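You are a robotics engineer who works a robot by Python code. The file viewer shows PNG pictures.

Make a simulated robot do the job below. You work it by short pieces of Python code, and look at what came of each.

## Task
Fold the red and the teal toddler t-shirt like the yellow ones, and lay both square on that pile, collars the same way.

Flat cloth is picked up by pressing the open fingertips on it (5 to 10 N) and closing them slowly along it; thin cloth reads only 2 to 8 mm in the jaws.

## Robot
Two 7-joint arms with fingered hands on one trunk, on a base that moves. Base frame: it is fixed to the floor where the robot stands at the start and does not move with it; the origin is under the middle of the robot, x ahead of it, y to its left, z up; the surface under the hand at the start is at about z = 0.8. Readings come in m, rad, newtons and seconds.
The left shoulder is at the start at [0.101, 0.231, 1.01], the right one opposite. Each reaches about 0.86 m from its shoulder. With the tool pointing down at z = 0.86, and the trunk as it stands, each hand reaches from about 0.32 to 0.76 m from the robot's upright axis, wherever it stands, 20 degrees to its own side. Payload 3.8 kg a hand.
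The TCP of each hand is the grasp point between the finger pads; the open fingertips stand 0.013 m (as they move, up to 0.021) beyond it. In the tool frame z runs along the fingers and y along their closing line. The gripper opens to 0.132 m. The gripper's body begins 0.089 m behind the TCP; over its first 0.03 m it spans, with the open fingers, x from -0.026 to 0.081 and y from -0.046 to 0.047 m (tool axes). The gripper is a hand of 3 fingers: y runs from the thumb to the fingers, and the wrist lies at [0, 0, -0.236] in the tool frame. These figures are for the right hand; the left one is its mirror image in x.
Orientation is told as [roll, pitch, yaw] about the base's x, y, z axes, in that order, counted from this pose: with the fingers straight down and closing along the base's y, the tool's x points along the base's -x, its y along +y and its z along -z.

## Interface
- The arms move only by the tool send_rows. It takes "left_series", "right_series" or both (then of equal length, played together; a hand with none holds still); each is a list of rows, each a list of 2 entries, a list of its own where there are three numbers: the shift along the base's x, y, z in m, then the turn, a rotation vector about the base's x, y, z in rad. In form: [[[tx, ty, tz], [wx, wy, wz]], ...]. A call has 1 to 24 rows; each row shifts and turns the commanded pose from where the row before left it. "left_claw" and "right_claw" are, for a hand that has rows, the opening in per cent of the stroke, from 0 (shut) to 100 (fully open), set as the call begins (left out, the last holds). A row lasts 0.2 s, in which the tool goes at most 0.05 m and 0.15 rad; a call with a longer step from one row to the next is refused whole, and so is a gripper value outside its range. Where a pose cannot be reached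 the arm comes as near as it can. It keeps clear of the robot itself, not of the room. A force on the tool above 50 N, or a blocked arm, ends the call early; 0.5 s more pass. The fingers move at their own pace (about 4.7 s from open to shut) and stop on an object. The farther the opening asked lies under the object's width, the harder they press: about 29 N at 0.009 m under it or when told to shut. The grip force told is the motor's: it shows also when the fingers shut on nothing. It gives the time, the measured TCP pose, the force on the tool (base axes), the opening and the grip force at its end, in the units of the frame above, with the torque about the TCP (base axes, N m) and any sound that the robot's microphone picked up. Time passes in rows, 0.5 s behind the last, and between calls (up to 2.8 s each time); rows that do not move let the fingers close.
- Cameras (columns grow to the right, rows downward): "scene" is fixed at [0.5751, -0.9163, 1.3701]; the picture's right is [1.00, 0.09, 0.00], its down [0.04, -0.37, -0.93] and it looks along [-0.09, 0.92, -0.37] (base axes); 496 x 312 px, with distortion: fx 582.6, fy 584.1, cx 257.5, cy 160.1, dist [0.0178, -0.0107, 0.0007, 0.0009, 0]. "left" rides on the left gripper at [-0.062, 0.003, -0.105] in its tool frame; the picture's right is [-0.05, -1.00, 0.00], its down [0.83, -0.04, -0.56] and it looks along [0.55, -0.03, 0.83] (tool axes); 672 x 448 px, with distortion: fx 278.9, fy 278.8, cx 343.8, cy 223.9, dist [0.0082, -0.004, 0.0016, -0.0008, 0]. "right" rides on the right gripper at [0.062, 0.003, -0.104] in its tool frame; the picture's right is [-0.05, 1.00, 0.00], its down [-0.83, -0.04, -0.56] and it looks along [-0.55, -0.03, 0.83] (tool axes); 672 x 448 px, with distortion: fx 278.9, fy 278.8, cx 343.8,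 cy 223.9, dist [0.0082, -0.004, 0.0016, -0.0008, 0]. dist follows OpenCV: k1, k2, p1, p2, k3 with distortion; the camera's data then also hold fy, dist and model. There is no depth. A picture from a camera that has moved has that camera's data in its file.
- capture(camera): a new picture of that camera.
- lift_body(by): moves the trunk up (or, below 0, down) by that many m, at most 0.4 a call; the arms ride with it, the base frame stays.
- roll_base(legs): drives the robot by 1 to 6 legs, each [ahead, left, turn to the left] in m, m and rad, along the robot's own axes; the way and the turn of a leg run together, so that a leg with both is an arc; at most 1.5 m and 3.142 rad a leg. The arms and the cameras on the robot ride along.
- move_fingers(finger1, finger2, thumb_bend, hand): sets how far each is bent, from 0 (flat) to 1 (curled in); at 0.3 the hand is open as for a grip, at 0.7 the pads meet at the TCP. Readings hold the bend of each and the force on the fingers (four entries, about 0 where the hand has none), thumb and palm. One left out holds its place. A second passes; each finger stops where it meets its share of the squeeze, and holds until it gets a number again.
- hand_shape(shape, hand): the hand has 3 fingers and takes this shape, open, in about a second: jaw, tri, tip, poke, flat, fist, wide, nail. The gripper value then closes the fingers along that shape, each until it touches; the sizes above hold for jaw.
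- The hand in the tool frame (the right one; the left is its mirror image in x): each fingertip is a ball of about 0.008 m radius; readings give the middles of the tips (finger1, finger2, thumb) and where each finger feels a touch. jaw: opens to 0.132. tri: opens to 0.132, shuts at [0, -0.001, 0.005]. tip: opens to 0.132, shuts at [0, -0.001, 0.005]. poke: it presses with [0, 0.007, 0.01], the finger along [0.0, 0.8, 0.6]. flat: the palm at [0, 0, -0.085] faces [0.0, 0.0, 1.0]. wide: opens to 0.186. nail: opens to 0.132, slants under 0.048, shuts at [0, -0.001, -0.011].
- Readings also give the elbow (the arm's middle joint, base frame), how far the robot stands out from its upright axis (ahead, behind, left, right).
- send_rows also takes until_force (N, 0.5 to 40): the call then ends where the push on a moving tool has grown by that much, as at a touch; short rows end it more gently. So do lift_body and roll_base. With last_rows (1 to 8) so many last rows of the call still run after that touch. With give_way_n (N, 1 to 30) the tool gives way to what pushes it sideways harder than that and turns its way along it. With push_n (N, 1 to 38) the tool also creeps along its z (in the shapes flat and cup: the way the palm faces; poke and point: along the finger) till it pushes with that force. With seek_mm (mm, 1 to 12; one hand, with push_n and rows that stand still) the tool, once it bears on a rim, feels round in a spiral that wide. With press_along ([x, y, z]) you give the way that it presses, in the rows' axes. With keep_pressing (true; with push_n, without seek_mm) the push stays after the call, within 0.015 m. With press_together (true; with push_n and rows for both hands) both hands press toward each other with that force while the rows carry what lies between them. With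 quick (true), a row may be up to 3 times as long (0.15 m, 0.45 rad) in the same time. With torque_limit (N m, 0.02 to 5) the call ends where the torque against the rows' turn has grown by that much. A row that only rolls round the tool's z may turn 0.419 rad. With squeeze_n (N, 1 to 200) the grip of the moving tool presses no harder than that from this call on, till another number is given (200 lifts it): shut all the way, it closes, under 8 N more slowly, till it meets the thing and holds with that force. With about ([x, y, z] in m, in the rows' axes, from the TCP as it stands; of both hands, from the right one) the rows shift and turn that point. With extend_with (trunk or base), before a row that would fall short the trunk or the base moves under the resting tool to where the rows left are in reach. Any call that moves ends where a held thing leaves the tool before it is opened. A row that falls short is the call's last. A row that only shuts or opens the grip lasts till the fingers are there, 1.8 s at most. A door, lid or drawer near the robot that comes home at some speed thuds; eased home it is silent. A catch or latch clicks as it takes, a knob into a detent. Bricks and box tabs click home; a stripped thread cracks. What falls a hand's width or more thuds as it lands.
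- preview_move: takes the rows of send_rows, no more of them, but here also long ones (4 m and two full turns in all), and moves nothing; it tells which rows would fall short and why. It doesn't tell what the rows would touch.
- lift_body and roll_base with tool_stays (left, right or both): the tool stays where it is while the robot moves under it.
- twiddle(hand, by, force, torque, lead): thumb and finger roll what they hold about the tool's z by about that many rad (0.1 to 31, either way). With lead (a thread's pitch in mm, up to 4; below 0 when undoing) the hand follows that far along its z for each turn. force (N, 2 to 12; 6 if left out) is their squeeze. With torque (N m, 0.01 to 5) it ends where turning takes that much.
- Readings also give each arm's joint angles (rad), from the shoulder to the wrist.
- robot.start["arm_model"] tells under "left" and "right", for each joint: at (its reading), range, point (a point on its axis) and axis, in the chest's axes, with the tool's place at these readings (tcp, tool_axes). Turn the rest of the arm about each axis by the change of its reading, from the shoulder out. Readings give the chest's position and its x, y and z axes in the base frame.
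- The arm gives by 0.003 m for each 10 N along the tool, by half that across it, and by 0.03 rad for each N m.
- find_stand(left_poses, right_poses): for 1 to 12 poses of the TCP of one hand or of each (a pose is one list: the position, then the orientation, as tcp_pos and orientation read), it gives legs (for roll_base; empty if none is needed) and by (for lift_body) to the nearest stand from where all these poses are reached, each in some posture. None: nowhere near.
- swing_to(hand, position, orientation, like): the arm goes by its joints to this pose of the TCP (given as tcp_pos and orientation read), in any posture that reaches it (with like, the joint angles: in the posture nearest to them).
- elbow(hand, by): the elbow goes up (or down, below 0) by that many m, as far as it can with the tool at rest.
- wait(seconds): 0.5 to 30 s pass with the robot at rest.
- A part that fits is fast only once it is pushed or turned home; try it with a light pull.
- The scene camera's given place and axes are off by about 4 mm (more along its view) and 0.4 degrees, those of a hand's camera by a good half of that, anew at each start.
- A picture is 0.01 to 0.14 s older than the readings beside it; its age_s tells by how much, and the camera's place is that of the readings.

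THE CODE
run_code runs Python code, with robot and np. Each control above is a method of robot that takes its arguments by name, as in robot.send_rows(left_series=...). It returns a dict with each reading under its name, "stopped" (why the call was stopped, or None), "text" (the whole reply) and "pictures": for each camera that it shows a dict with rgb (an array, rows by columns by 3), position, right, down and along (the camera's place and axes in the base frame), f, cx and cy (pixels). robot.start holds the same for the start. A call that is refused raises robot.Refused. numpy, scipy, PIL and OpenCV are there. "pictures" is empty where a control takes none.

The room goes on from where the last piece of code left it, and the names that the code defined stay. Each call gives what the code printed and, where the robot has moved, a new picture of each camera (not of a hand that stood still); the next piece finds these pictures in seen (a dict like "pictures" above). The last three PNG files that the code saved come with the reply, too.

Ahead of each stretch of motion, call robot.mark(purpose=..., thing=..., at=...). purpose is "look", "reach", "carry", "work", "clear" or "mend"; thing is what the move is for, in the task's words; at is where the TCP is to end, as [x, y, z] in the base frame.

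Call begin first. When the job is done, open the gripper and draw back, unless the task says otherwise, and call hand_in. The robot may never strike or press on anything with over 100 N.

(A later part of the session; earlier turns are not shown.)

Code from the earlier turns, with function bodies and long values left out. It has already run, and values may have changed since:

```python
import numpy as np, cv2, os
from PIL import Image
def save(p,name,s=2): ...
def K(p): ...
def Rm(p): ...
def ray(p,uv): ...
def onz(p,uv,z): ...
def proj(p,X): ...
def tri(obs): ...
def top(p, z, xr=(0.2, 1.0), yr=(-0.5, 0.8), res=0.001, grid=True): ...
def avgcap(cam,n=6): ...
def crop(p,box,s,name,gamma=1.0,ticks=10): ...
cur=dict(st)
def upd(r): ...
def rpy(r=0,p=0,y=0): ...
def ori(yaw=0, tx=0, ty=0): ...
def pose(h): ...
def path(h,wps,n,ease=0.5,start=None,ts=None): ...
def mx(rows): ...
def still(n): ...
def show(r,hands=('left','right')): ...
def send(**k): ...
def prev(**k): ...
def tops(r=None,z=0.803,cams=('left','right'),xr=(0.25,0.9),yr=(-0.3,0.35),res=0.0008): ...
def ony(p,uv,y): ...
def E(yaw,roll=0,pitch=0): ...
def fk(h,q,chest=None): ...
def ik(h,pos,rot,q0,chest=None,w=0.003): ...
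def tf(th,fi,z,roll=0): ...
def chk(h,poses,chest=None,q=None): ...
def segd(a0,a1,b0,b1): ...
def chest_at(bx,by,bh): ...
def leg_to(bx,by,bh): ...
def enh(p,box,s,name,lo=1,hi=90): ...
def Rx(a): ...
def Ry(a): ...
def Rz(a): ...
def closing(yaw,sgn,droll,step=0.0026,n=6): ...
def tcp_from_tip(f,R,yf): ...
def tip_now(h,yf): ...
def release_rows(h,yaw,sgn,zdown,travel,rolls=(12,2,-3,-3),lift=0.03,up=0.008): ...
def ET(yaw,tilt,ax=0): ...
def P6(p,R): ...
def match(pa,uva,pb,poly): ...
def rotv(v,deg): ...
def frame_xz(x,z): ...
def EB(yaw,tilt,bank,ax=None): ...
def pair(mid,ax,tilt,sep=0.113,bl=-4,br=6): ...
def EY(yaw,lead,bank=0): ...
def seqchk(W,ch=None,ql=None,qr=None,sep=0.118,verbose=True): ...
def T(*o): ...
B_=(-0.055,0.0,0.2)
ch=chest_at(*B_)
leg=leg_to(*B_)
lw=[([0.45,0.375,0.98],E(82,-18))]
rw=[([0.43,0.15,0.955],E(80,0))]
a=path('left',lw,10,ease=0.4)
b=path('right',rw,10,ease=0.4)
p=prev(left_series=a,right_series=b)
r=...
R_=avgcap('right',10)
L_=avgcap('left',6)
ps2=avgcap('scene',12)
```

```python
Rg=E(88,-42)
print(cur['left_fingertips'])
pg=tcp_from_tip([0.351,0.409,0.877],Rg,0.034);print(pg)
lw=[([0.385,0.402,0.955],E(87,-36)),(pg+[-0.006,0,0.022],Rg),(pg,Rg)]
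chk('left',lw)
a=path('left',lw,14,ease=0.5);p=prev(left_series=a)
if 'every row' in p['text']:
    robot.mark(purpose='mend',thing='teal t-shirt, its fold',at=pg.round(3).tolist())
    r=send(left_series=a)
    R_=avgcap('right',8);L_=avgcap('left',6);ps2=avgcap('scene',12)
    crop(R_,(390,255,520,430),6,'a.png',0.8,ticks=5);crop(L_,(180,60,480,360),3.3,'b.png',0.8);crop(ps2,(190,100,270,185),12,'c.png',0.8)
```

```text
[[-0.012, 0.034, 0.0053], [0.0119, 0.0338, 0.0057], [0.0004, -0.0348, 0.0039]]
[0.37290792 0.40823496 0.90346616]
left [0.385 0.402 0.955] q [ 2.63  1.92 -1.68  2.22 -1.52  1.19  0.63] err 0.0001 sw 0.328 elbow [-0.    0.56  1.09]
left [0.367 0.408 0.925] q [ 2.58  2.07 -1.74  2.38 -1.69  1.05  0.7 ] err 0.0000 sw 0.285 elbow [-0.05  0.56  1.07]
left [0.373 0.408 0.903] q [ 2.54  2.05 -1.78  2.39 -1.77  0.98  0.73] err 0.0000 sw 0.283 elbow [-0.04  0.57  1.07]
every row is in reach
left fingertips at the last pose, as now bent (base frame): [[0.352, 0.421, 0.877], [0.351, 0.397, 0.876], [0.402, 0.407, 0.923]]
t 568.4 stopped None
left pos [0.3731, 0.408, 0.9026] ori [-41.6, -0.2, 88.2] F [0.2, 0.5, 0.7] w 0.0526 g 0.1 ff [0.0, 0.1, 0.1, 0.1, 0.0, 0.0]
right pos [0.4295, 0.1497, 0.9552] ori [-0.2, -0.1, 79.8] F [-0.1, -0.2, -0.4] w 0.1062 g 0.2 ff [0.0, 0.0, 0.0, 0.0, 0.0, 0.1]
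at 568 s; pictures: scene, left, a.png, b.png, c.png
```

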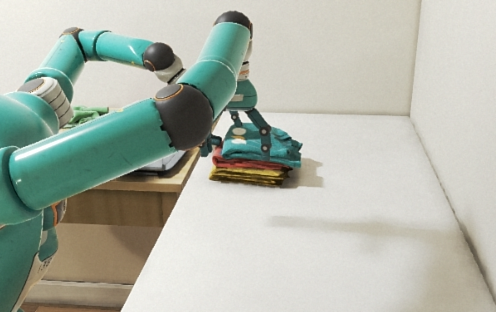

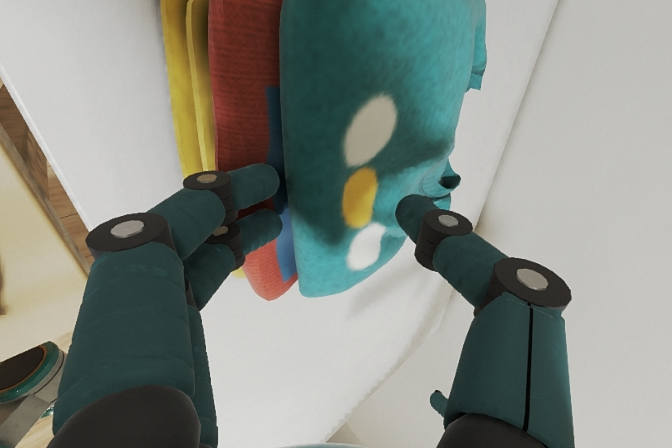

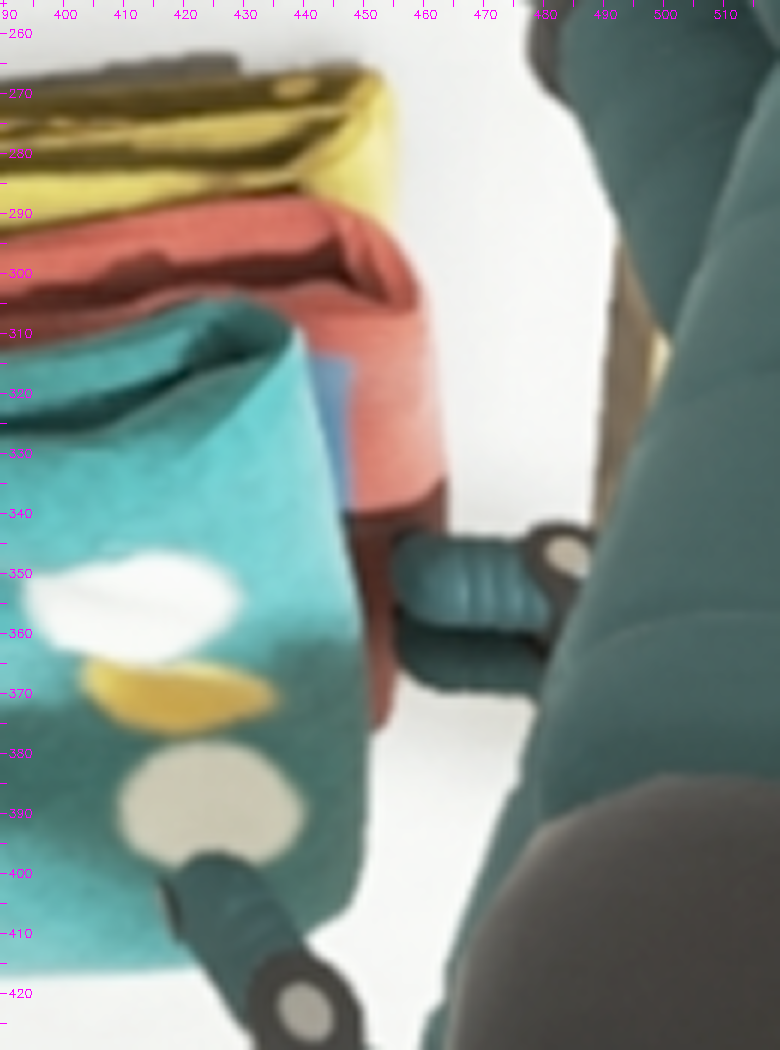

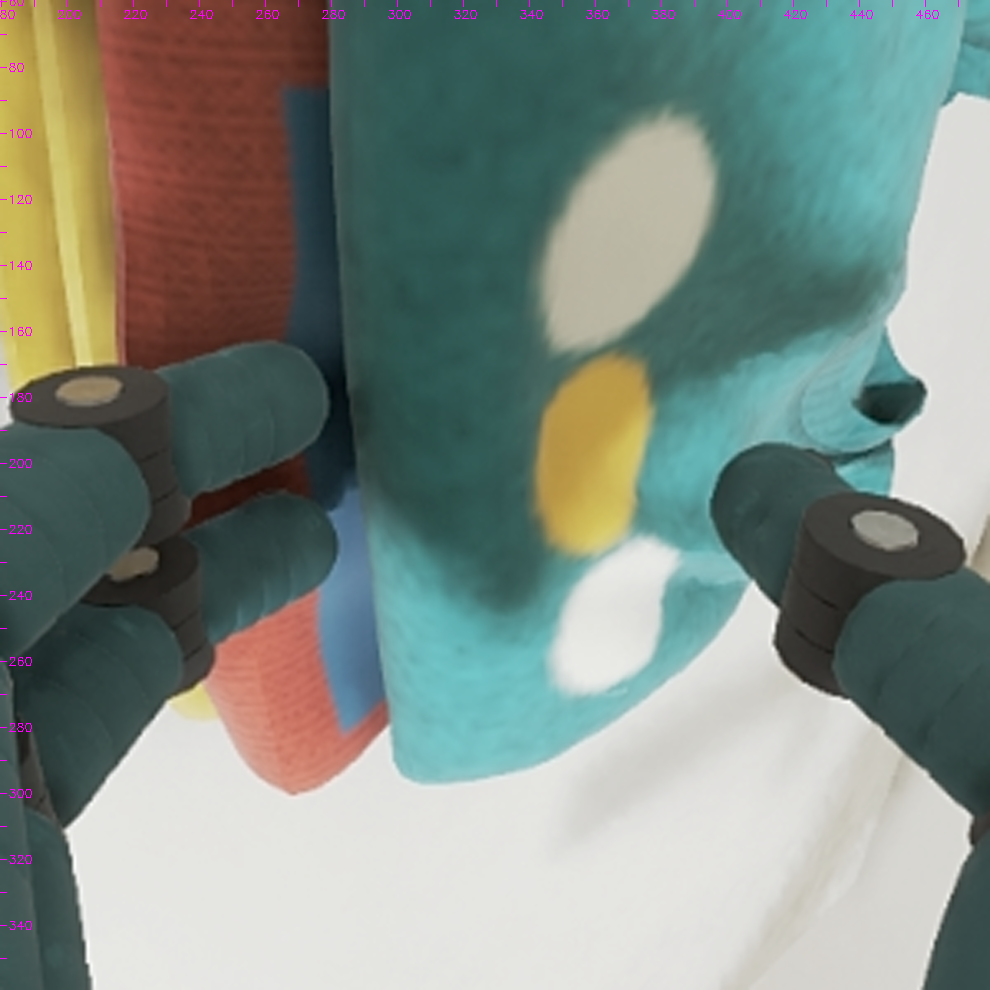

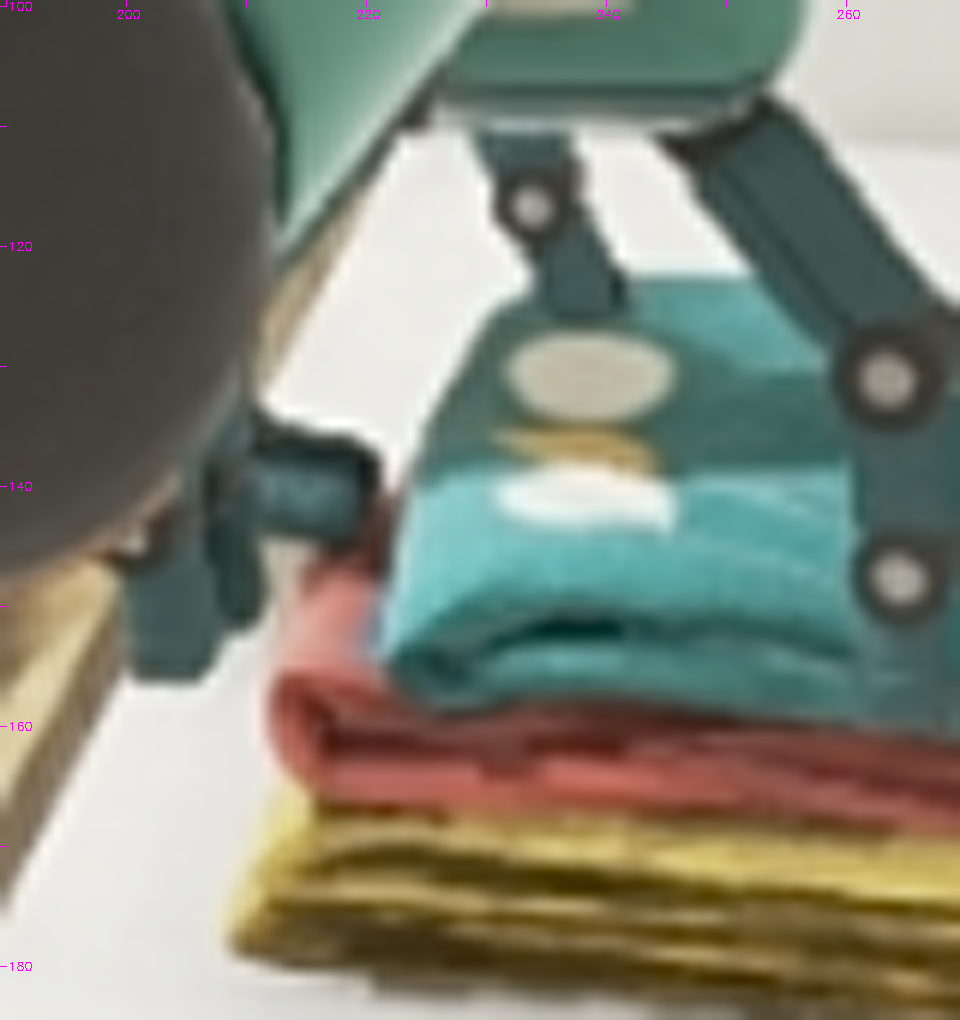

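```python
print('blue near corner',T((L_,(282,281)),(R_,(448,314))))
for uv in [(265,86),(269,130),(267,160),(272,200),(276,240)]:
    print(uv,[onz(L_,uv,z).round(3).tolist() for z in (0.86,0.865,0.87)])
print(L_['position'])
for uv in [(283,130),(287,190),(291,230)]:
    print('teal lower silhouette',uv,[onz(L_,uv,z).round(3).tolist() for z in (0.875,0.88)])
print('finger tip centre, right cam',proj(R_,[0.351,0.397,0.876]).round(1),'seen at (462,351)')
print(T((R_,(462.5,351)),(ps2,(216.5,142))))
```

```text
blue near corner (array([0.361, 0.349, 0.869]), [np.float64(5.1), np.float64(3.1)])
(265, 86) [[0.367, 0.452, 0.86], [0.364, 0.452, 0.865], [0.361, 0.453, 0.87]]
(269, 130) [[0.366, 0.433, 0.86], [0.363, 0.435, 0.865], [0.361, 0.437, 0.87]]
(267, 160) [[0.363, 0.42, 0.86], [0.36, 0.422, 0.865], [0.358, 0.424, 0.87]]
(272, 200) [[0.362, 0.398, 0.86], [0.36, 0.401, 0.865], [0.358, 0.404, 0.87]]
(276, 240) [[0.361, 0.372, 0.86], [0.359, 0.376, 0.865], [0.357, 0.38, 0.87]]
[0.3051 0.4714 0.9786]
teal lower silhouette (283, 130) [[0.364, 0.437, 0.875], [0.362, 0.439, 0.88]]
teal lower silhouette (287, 190) [[0.363, 0.41, 0.875], [0.361, 0.413, 0.88]]
teal lower silhouette (291, 230) [[0.363, 0.387, 0.875], [0.361, 0.391, 0.88]]
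finger tip centre, right cam [[462.9 343.7]] seen at (462,351)
(array([0.351, 0.404, 0.88 ]), [np.float64(1.6), np.float64(0.7)])
at 568 s; pictures: none, as the robot has not moved
```

```python
a=[[[0,0,-0.0042],[0,0,0]]]+[[[0,0,-0.002],[0,0,0]]]*8+still(2)
r=send(left_series=a,left_claw=0,squeeze_n=8)
print(r['left_fingertips'])
R_=avgcap('right',8);L_=avgcap('left',6);ps2=avgcap('scene',12)
crop(R_,(390,255,520,430),6,'a.png',0.8,ticks=5);crop(L_,(200,40,500,340),3.3,'b.png',0.7);crop(ps2,(190,100,270,185),12,'c.png',0.8)
```

```text
t 571.1 stopped None
left pos [0.3734, 0.4078, 0.8829] ori [-41.6, -0.2, 88.2] F [0.4, 0.6, 0.9] w 0.0 g 7.0 ff [0.0, 0.0, 0.0, 0.1, 0.0, 0.1]
right pos [0.4295, 0.1497, 0.9552] ori [-0.2, -0.1, 79.8] F [0.0, -0.3, -0.4] w 0.1062 g 0.1 ff [0.1, 0.0, 0.0, 0.0, 0.0, 0.0]
[[-0.0114, 0.0062, 0.0063], [0.012, 0.006, 0.0073], [0.0, -0.0099, 0.0051]]
at 571 s; pictures: scene, left, a.png, b.png, c.png
```

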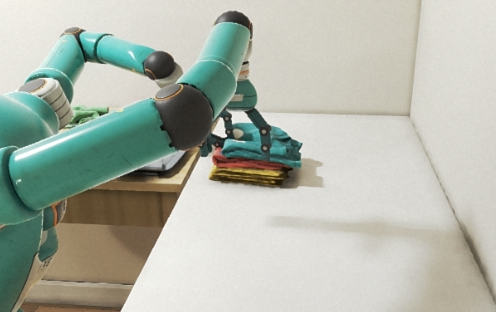

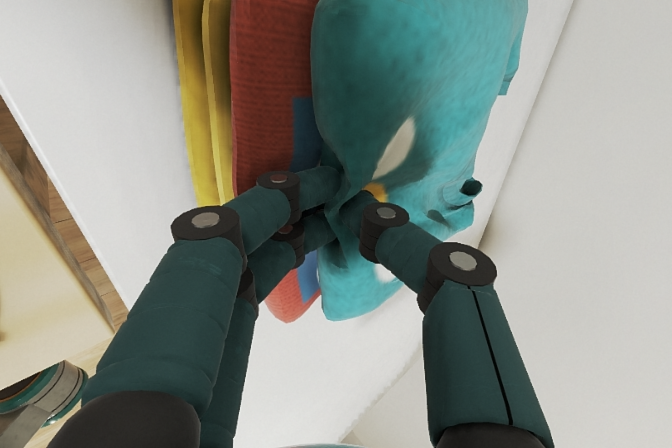

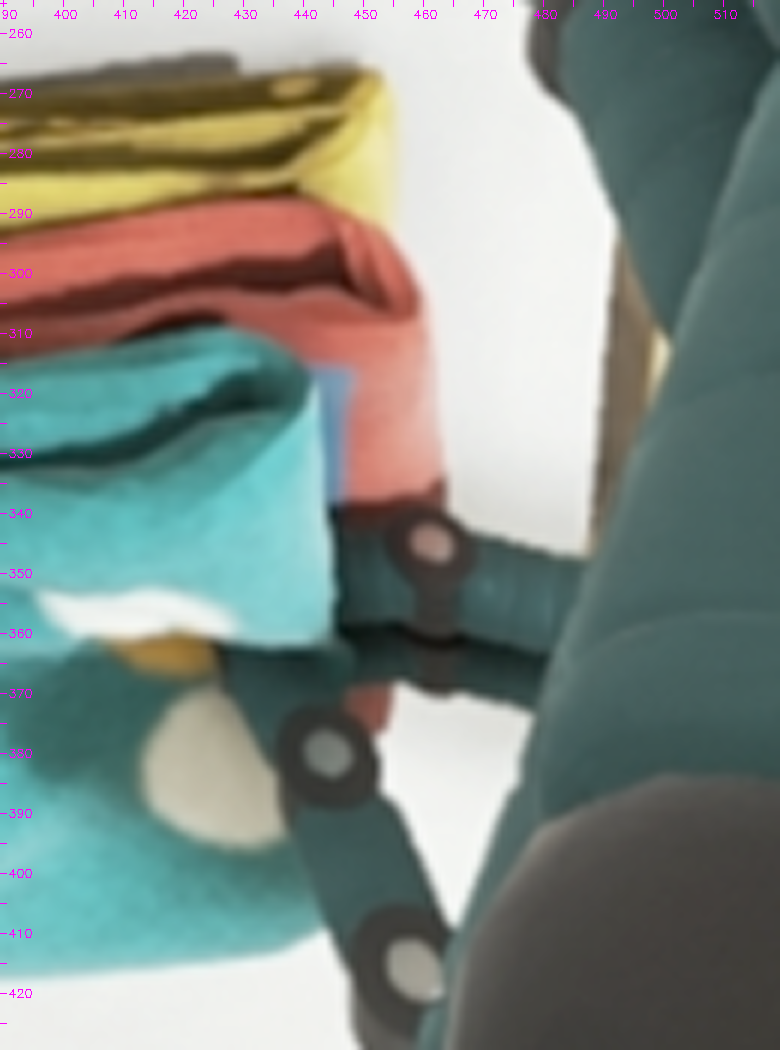

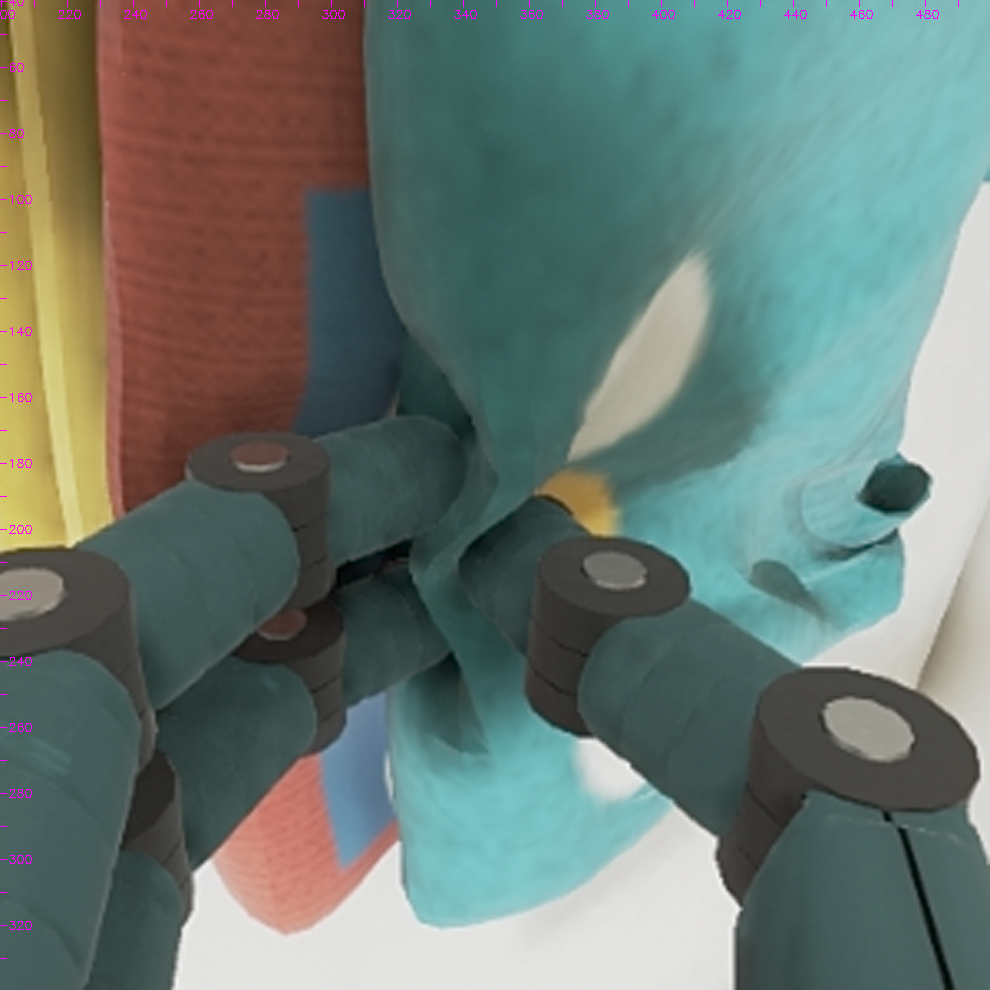

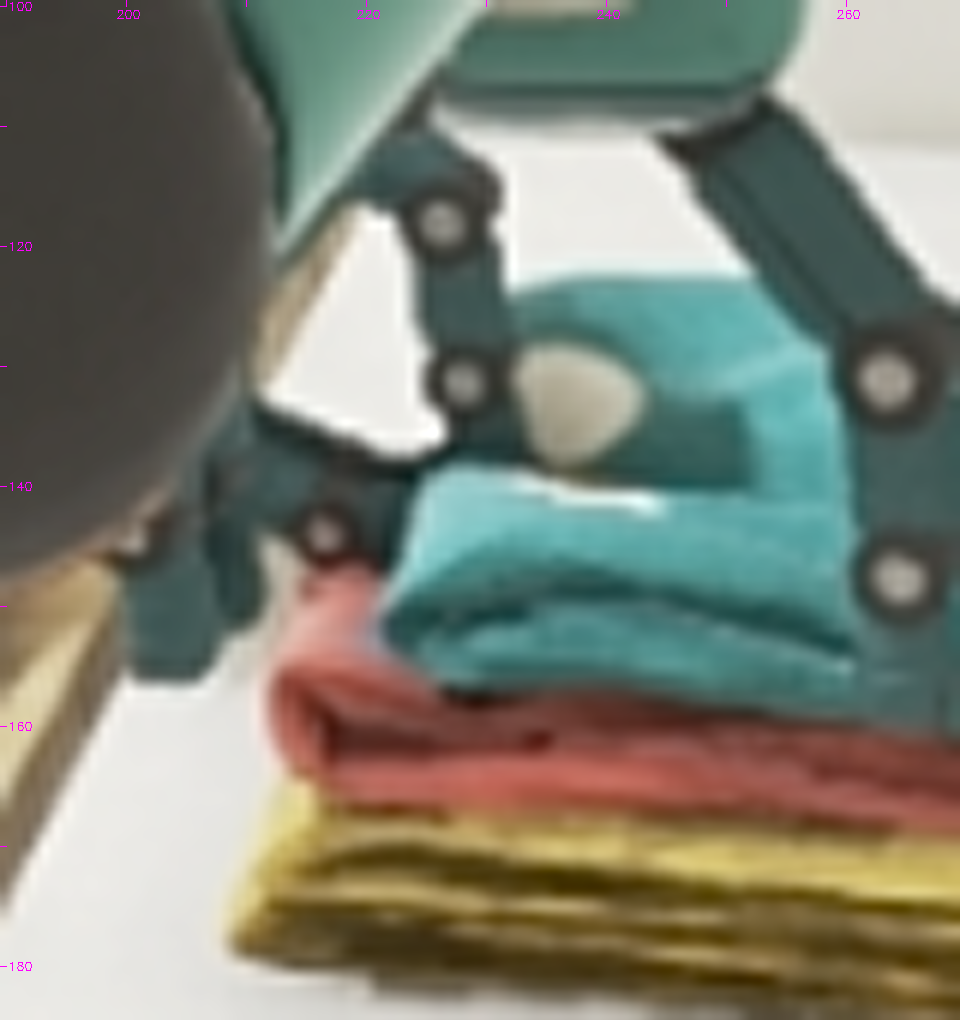

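```python
robot.mark(purpose='mend',thing='teal t-shirt, draw it into line with the pile',at=[0.347,0.408,0.886])
a=path('left',[([0.369,0.408,0.888],E(88,-41)),([0.347,0.408,0.887],E(87,-40))],8,ease=0.5,ts=[0.3,1])
p=prev(left_series=a)
if 'every row' in p['text']:
    r=send(left_series=a)
    print(r['left_fingertips'])
    R_=avgcap('right',8);L_=avgcap('left',6);ps2=avgcap('scene',12)
    crop(R_,(250,250,510,430),4,'a.png',0.8);crop(L_,(200,0,560,360),2.8,'b.png',0.7);crop(ps2,(190,100,320,195),8,'c.png',0.8)
```

```text
every row is in reach
left fingertips at the last pose, as now bent (base frame): [[0.346, 0.42, 0.878], [0.347, 0.396, 0.878], [0.357, 0.408, 0.887]]
t 573.2 stopped None
left pos [0.3468, 0.408, 0.8874] ori [-40.2, -0.1, 87.1] F [0.6, 0.7, 0.5] w 0.0 g 8.5 ff [0.1, 0.0, 0.0, 0.0, 0.0, 0.0]
right pos [0.4294, 0.1497, 0.9552] ori [-0.2, -0.1, 79.8] F [0.0, -0.2, -0.4] w 0.1062 g 0.0 ff [0.1, 0.1, 0.0, 0.0, 0.0, 0.1]
[[-0.0121, 0.0068, 0.0058], [0.012, 0.006, 0.0073], [0.0, -0.0079, 0.0058]]
at 575 s; pictures: scene, left, a.png, b.png, c.png
```

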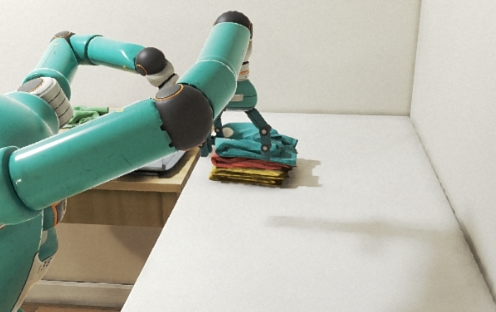

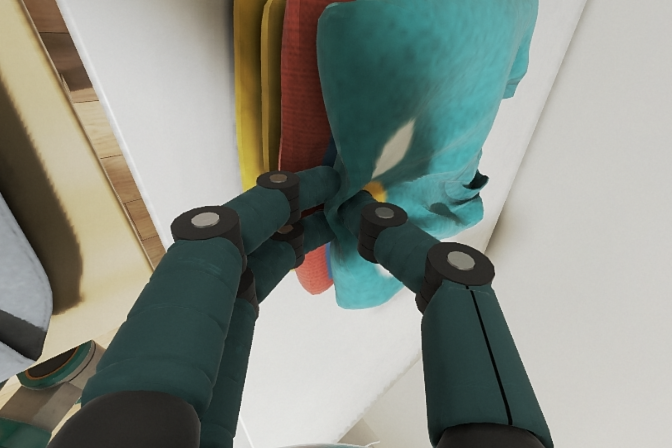

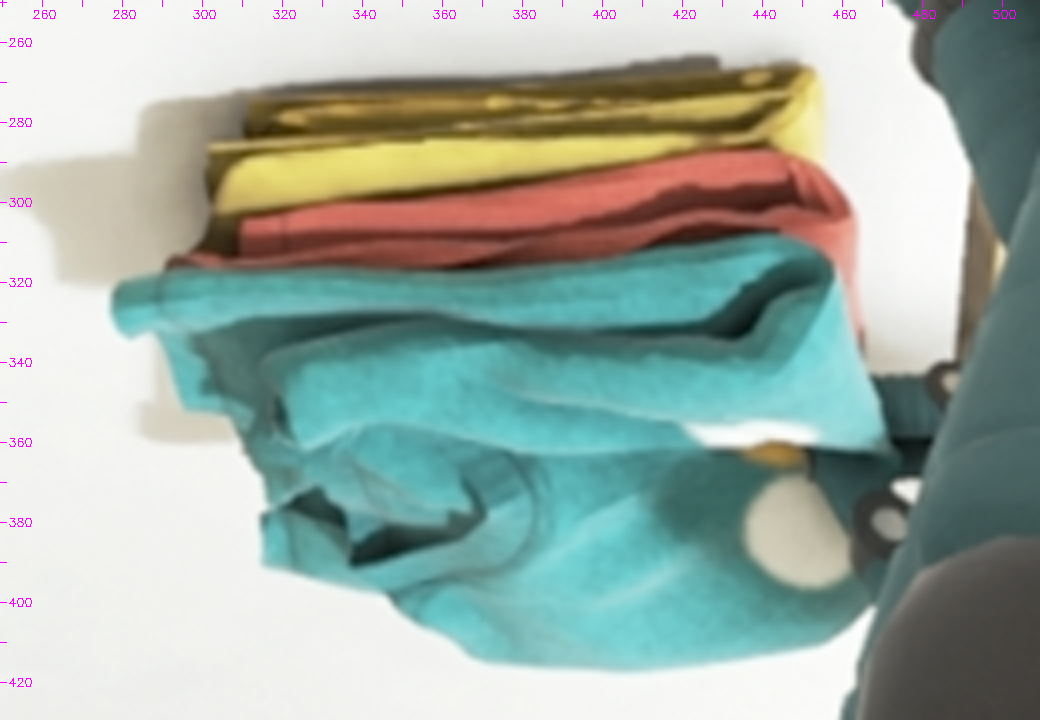

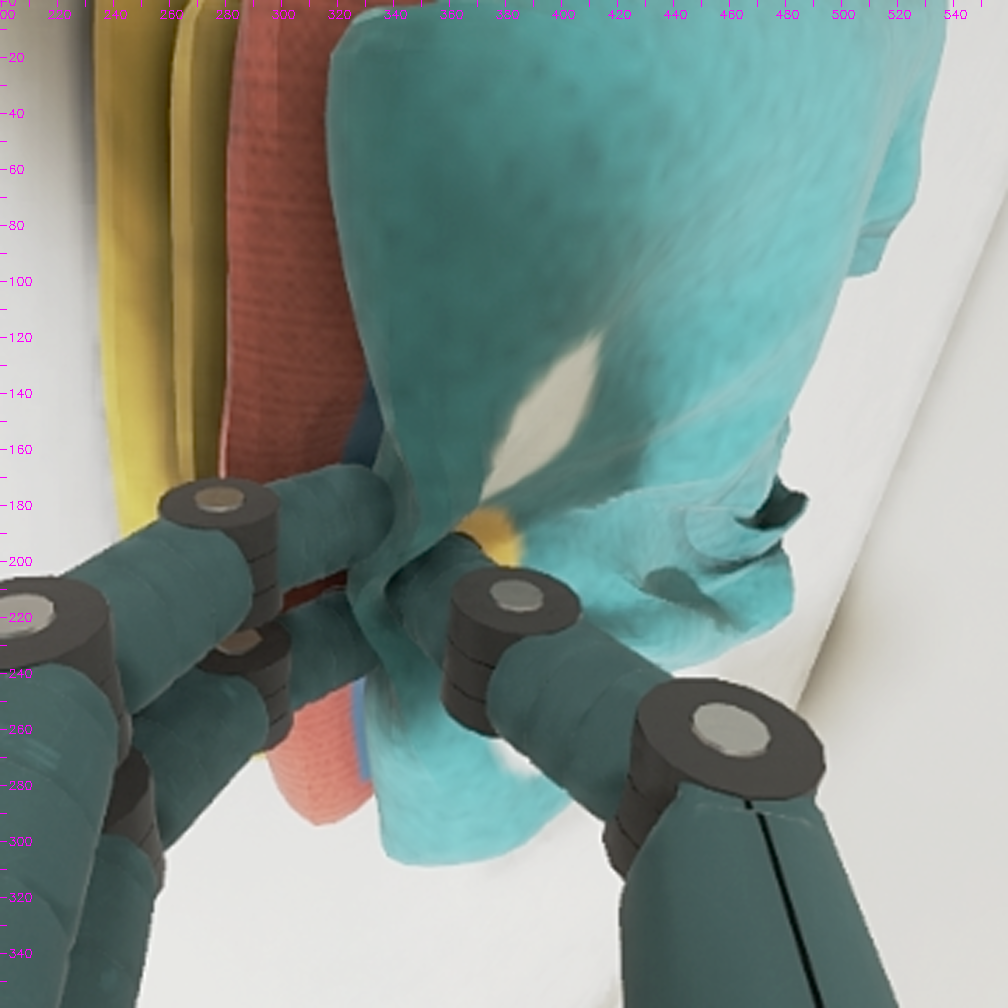

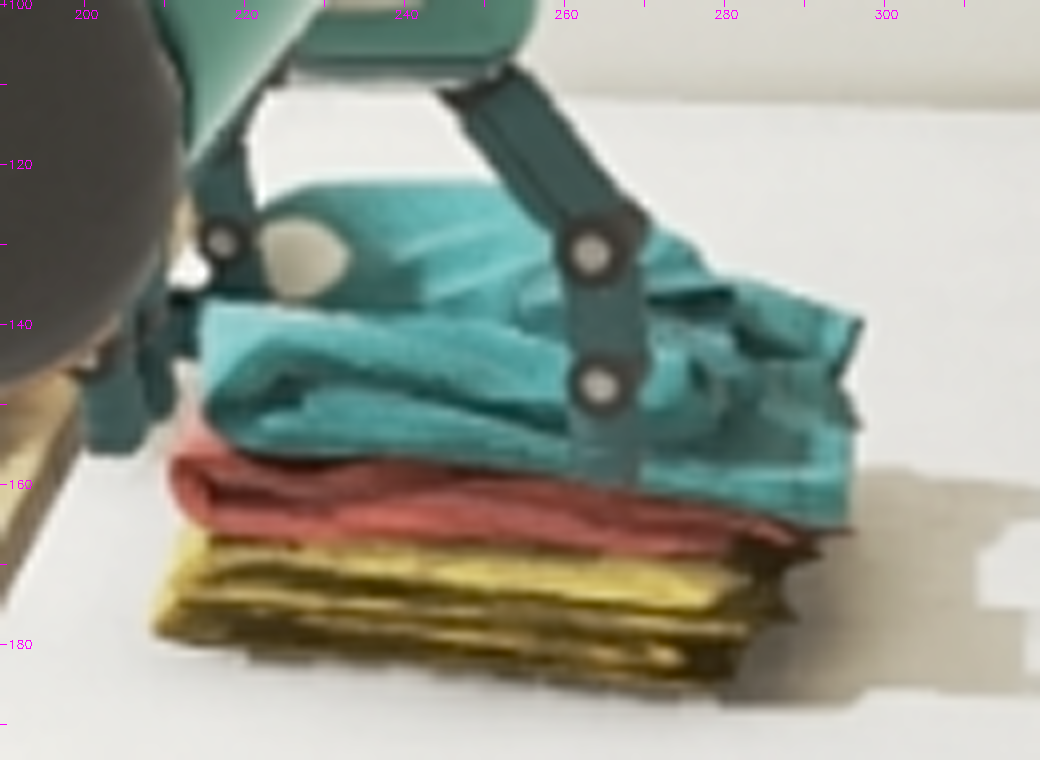

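```python
a=path('left',[([0.333,0.408,0.886],E(87,-37))],4,ease=0.4)
lw=[([0.331,0.408,0.892],E(87,-35)),([0.326,0.408,0.91],E(87,-31)),([0.345,0.407,0.96],E(72,-20)),([0.42,0.405,0.975],E(30,-4)),([0.462,0.407,0.945],E(-4,0))]
chk('left',[([0.333,0.408,0.886],E(87,-37))]+lw)
p=prev(left_series=a)
if 'every row' in p['text']:
    r=send(left_series=a)
    a=path('left',lw,24,ease=0.1,ts=[0.22,0.36,0.54,0.78,1]);print(mx(a))
    p=prev(left_series=a)
    if 'every row' in p['text'] and mx(a)[1]<0.15:
        robot.mark(purpose='clear',thing='teal t-shirt, its fold',at=[0.462,0.407,0.945])
        r=send(left_series=a,left_claw=58,squeeze_n=200)
    R_=avgcap('right',8);L_=avgcap('left',6);ps2=avgcap('scene',12)
    crop(R_,(250,250,510,430),4,'a.png',0.8);crop(ps2,(190,100,320,195),8,'c.png',0.8)
    Image.fromarray(top(L_,0.888,(0.28,0.6),(0.27,0.54),0.00035)).save('b.png')
```

```text
left [0.333 0.408 0.886] q [ 2.48  2.14 -1.72  2.46 -1.68  1.04  0.66] err 0.0000 sw 0.265 elbow [-0.07  0.56  1.06]
left [0.331 0.408 0.892] q [ 2.49  2.12 -1.69  2.44 -1.62  1.1   0.64] err 0.0000 sw 0.271 elbow [-0.06  0.56  1.07]
left [0.326 0.408 0.91 ] q [ 2.54  2.08 -1.64  2.38 -1.51  1.22  0.61] err 0.0000 sw 0.286 elbow [-0.05  0.56  1.07]
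left [0.345 0.407 0.96 ] q [ 2.61  1.87 -1.59  2.06 -1.22  1.47  0.23] err 0.0000 sw 0.371 elbow [0.01 0.56 1.1 ]
left [0.42  0.405 0.975] q [ 2.54  1.43 -1.58  1.51 -1.15  1.74 -0.62] err 0.0001 sw 0.493 elbow [0.14 0.51 1.13]
left [0.462 0.407 0.945] q [ 2.45  1.29 -1.58  1.35 -1.23  1.74 -1.26] err 0.0000 sw 0.522 elbow [0.18 0.49 1.12]
every row is in reach
left fingertips at the last pose, as now bent (base frame): [[0.332, 0.42, 0.876], [0.332, 0.396, 0.876], [0.343, 0.408, 0.885]]
t 578.6 stopped None
left pos [0.3333, 0.4083, 0.8853] ori [-36.7, 0.1, 86.8] F [1.0, 0.4, 0.3] w 0.0 g 7.6 ff [0.1, 0.0, 0.0, 0.0, 0.1, 0.1]
right pos [0.4295, 0.1497, 0.9552] ori [-0.2, -0.1, 79.8] F [-0.1, -0.2, -0.5] w 0.1062 g 0.0 ff [0.0, 0.0, 0.0, 0.1, 0.0, 0.0]
(np.float64(0.0162), np.float64(0.143))
every row is in reach
left fingertips at the last pose, as now bent (base frame): [[0.475, 0.413, 0.939], [0.451, 0.414, 0.938], [0.462, 0.399, 0.939]]
t 583.8 stopped None
left pos [0.4617, 0.4069, 0.945] ori [-0.1, -0.1, -4.2] F [0.6, 0.5, 0.7] w 0.076 g 0.0 ff [0.0, 0.0, 0.1, 0.1, 0.1, 0.0]
right pos [0.4295, 0.1498, 0.9552] ori [-0.2, -0.1, 79.8] F [0.0, -0.2, -0.7] w 0.1062 g 0.1 ff [0.0, 0.0, 0.0, 0.0, 0.1, 0.0]
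at 584 s; pictures: scene, left, a.png, c.png, b.png
```

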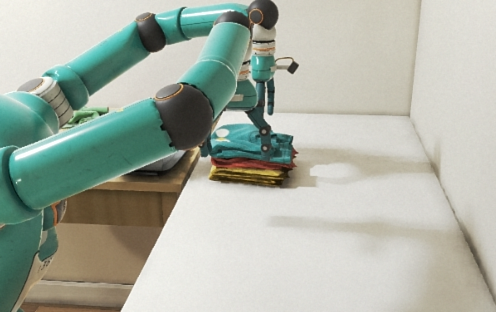

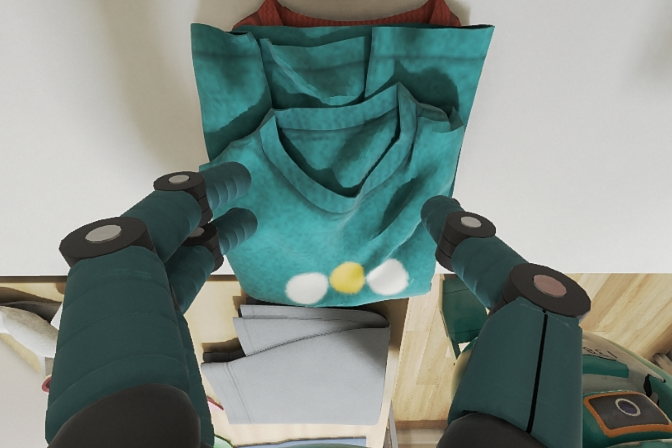

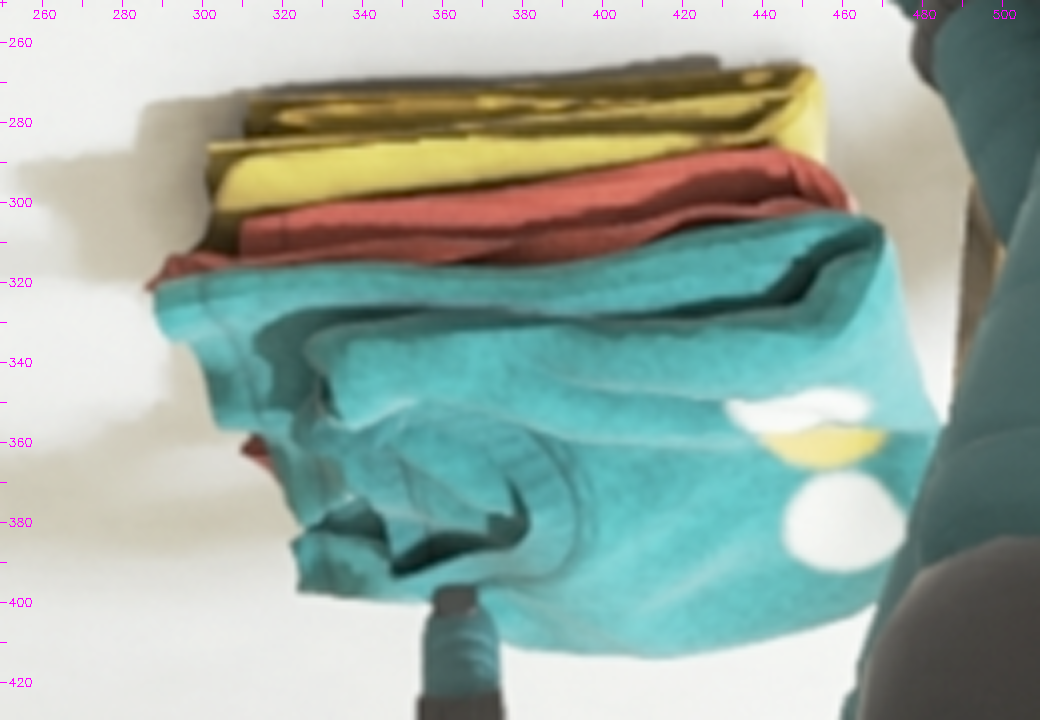

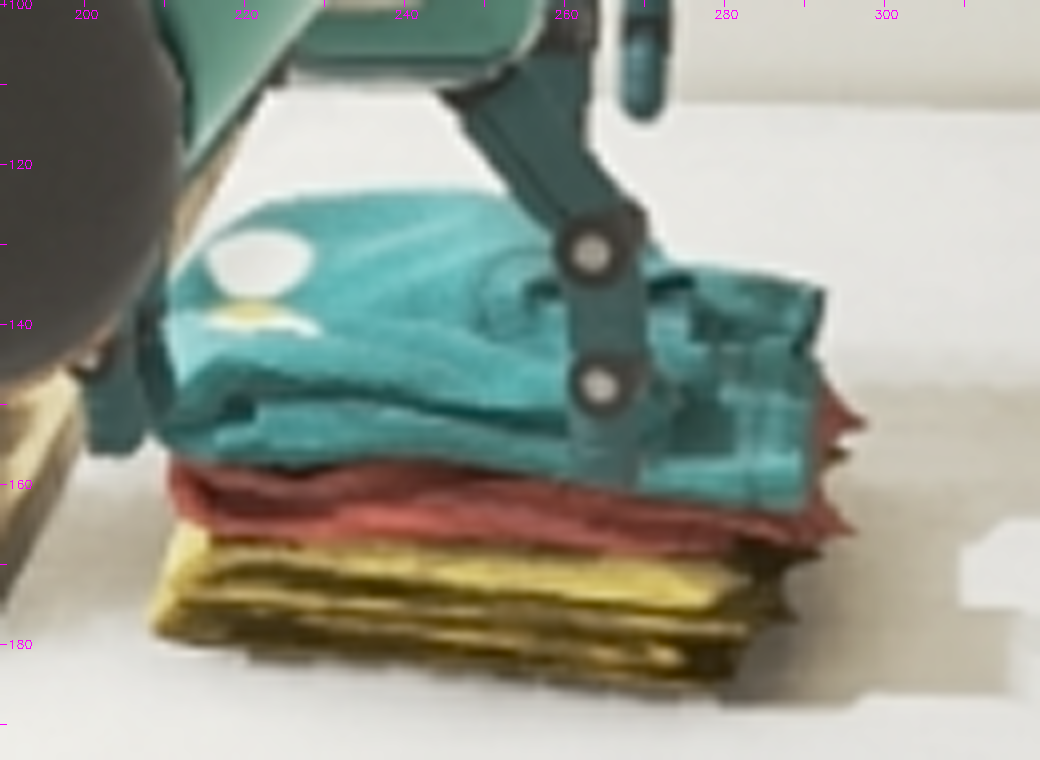

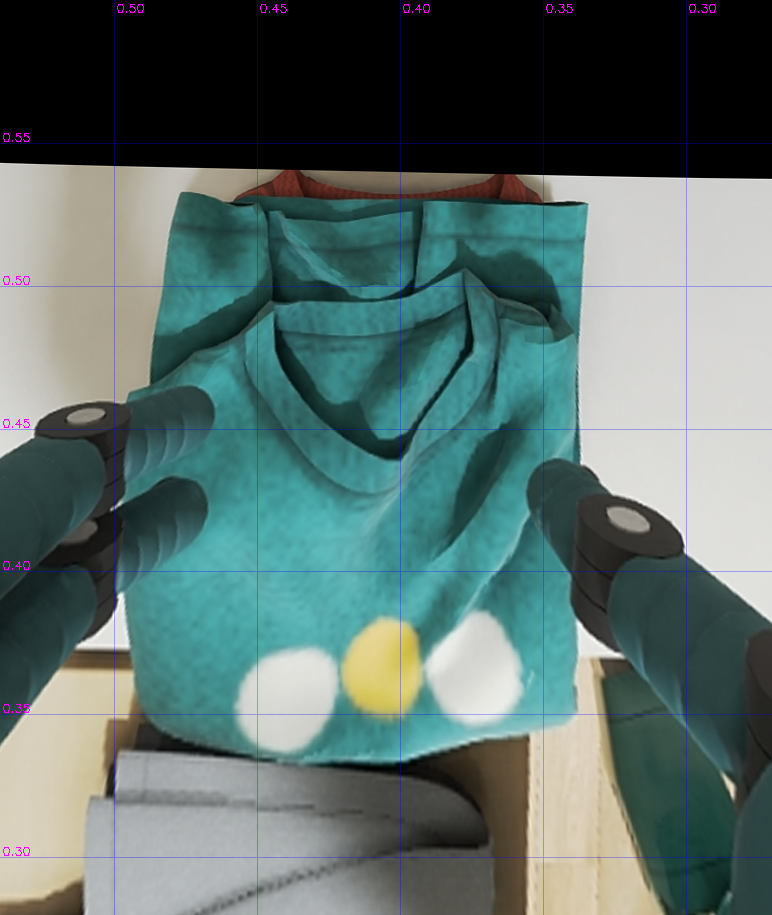

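```python
robot.mark(purpose='work',thing='teal t-shirt, smooth the top half out to the hem',at=[0.492,0.408,0.886])
a=path('left',[([0.453,0.410,0.912],E(-4,3)),([0.452,0.410,0.890],E(-4,4))],8,ease=0.5)
r=send(left_series=a+still(2));print(r.get('left_mean force'),r['left_moment'])
R_=avgcap('right',8);L_=avgcap('left',6)
crop(R_,(250,250,510,430),4,'a.png',0.8);crop(L_,(100,0,600,400),2,'b.png',0.8)
```

```text
t 585.9 stopped None
left pos [0.4525, 0.4099, 0.8903] ori [4.2, 0.1, -3.8] F [0.2, 0.7, 0.9] w 0.076 g 0.1 ff [0.0, 0.0, 0.0, 0.0, 0.0, 0.0]
right pos [0.4295, 0.1497, 0.9552] ori [-0.2, -0.1, 79.8] F [0.0, -0.3, -0.6] w 0.1062 g 0.1 ff [0.0, 0.0, 0.0, 0.1, 0.1, 0.0]
[0.24, 0.5, 0.7] [-0.11, 0.04, 0.01]
at 586 s; pictures: scene, left, a.png, b.png
```

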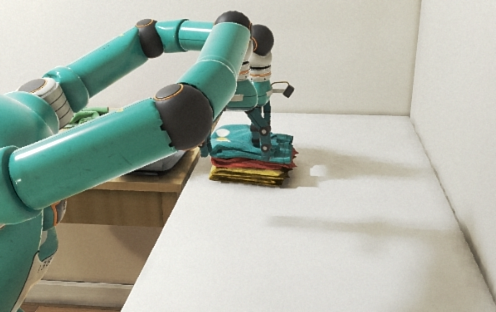

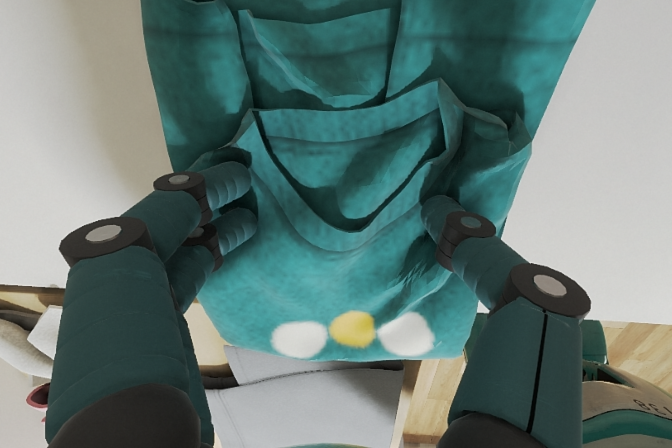

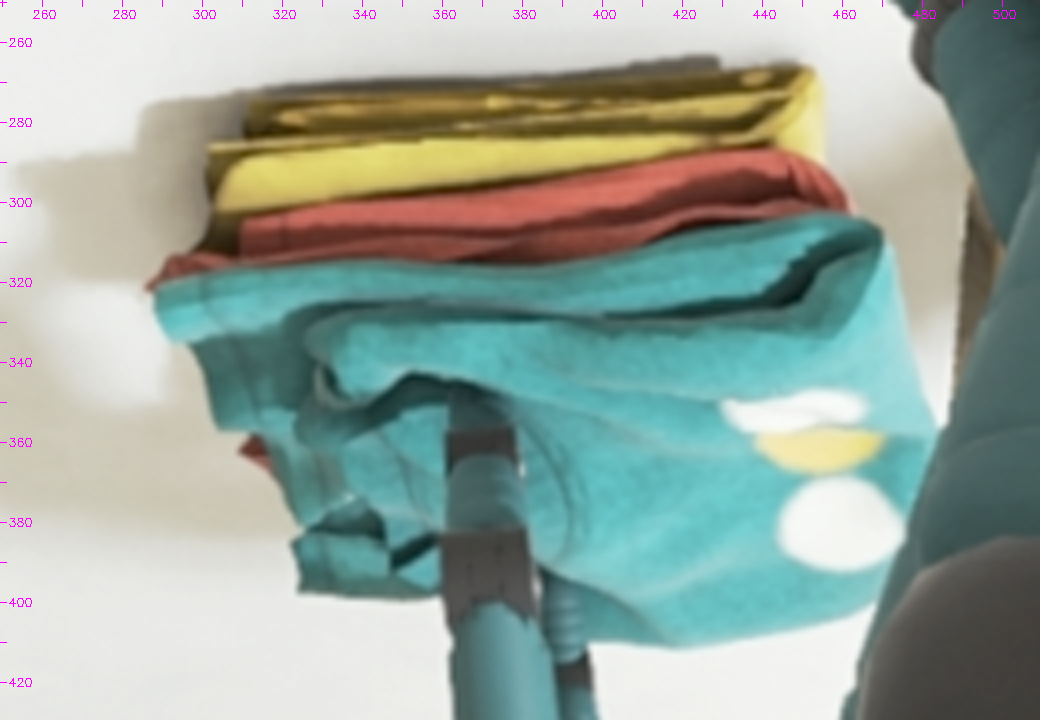

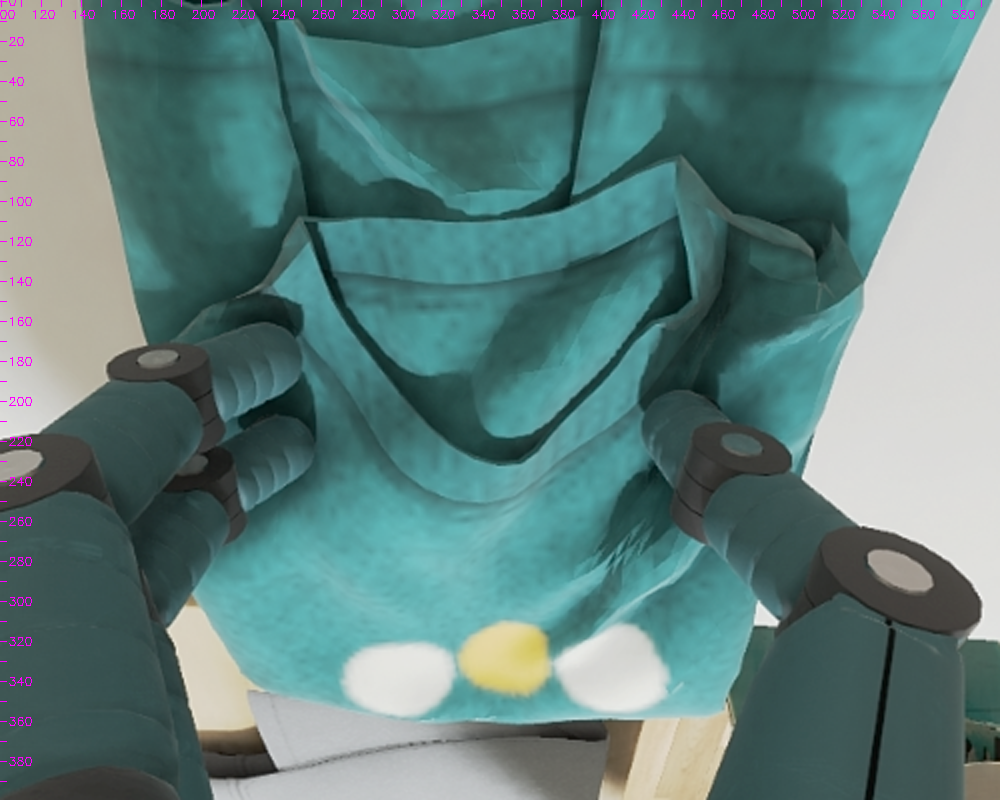

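```python
a=path('left',[([0.453,0.410,0.8835],E(-4,4)),([0.471,0.409,0.8805],E(-4,4))],6,ease=0.3,ts=[0.35,1])
r=send(left_series=a);print(r['left_moment'])
R_=avgcap('right',8);L_=avgcap('left',6)
crop(R_,(250,250,510,430),4,'a.png',0.8);crop(L_,(100,0,600,400),2,'b.png',0.8)
```

```text
t 587.5 stopped None
left pos [0.4705, 0.4093, 0.8807] ori [3.6, 0.1, -3.8] F [-0.4, 0.8, 1.5] w 0.0767 g 0.1 ff [0.1, 0.1, 0.0, 0.1, 0.0, 0.0]
right pos [0.4294, 0.1497, 0.9552] ori [-0.2, -0.1, 79.8] F [0.1, -0.4, -0.6] w 0.1062 g 0.2 ff [0.0, 0.0, 0.0, 0.1, 0.0, 0.1]
[-0.11, 0.06, 0.01]
at 588 s; pictures: scene, left, a.png, b.png
```

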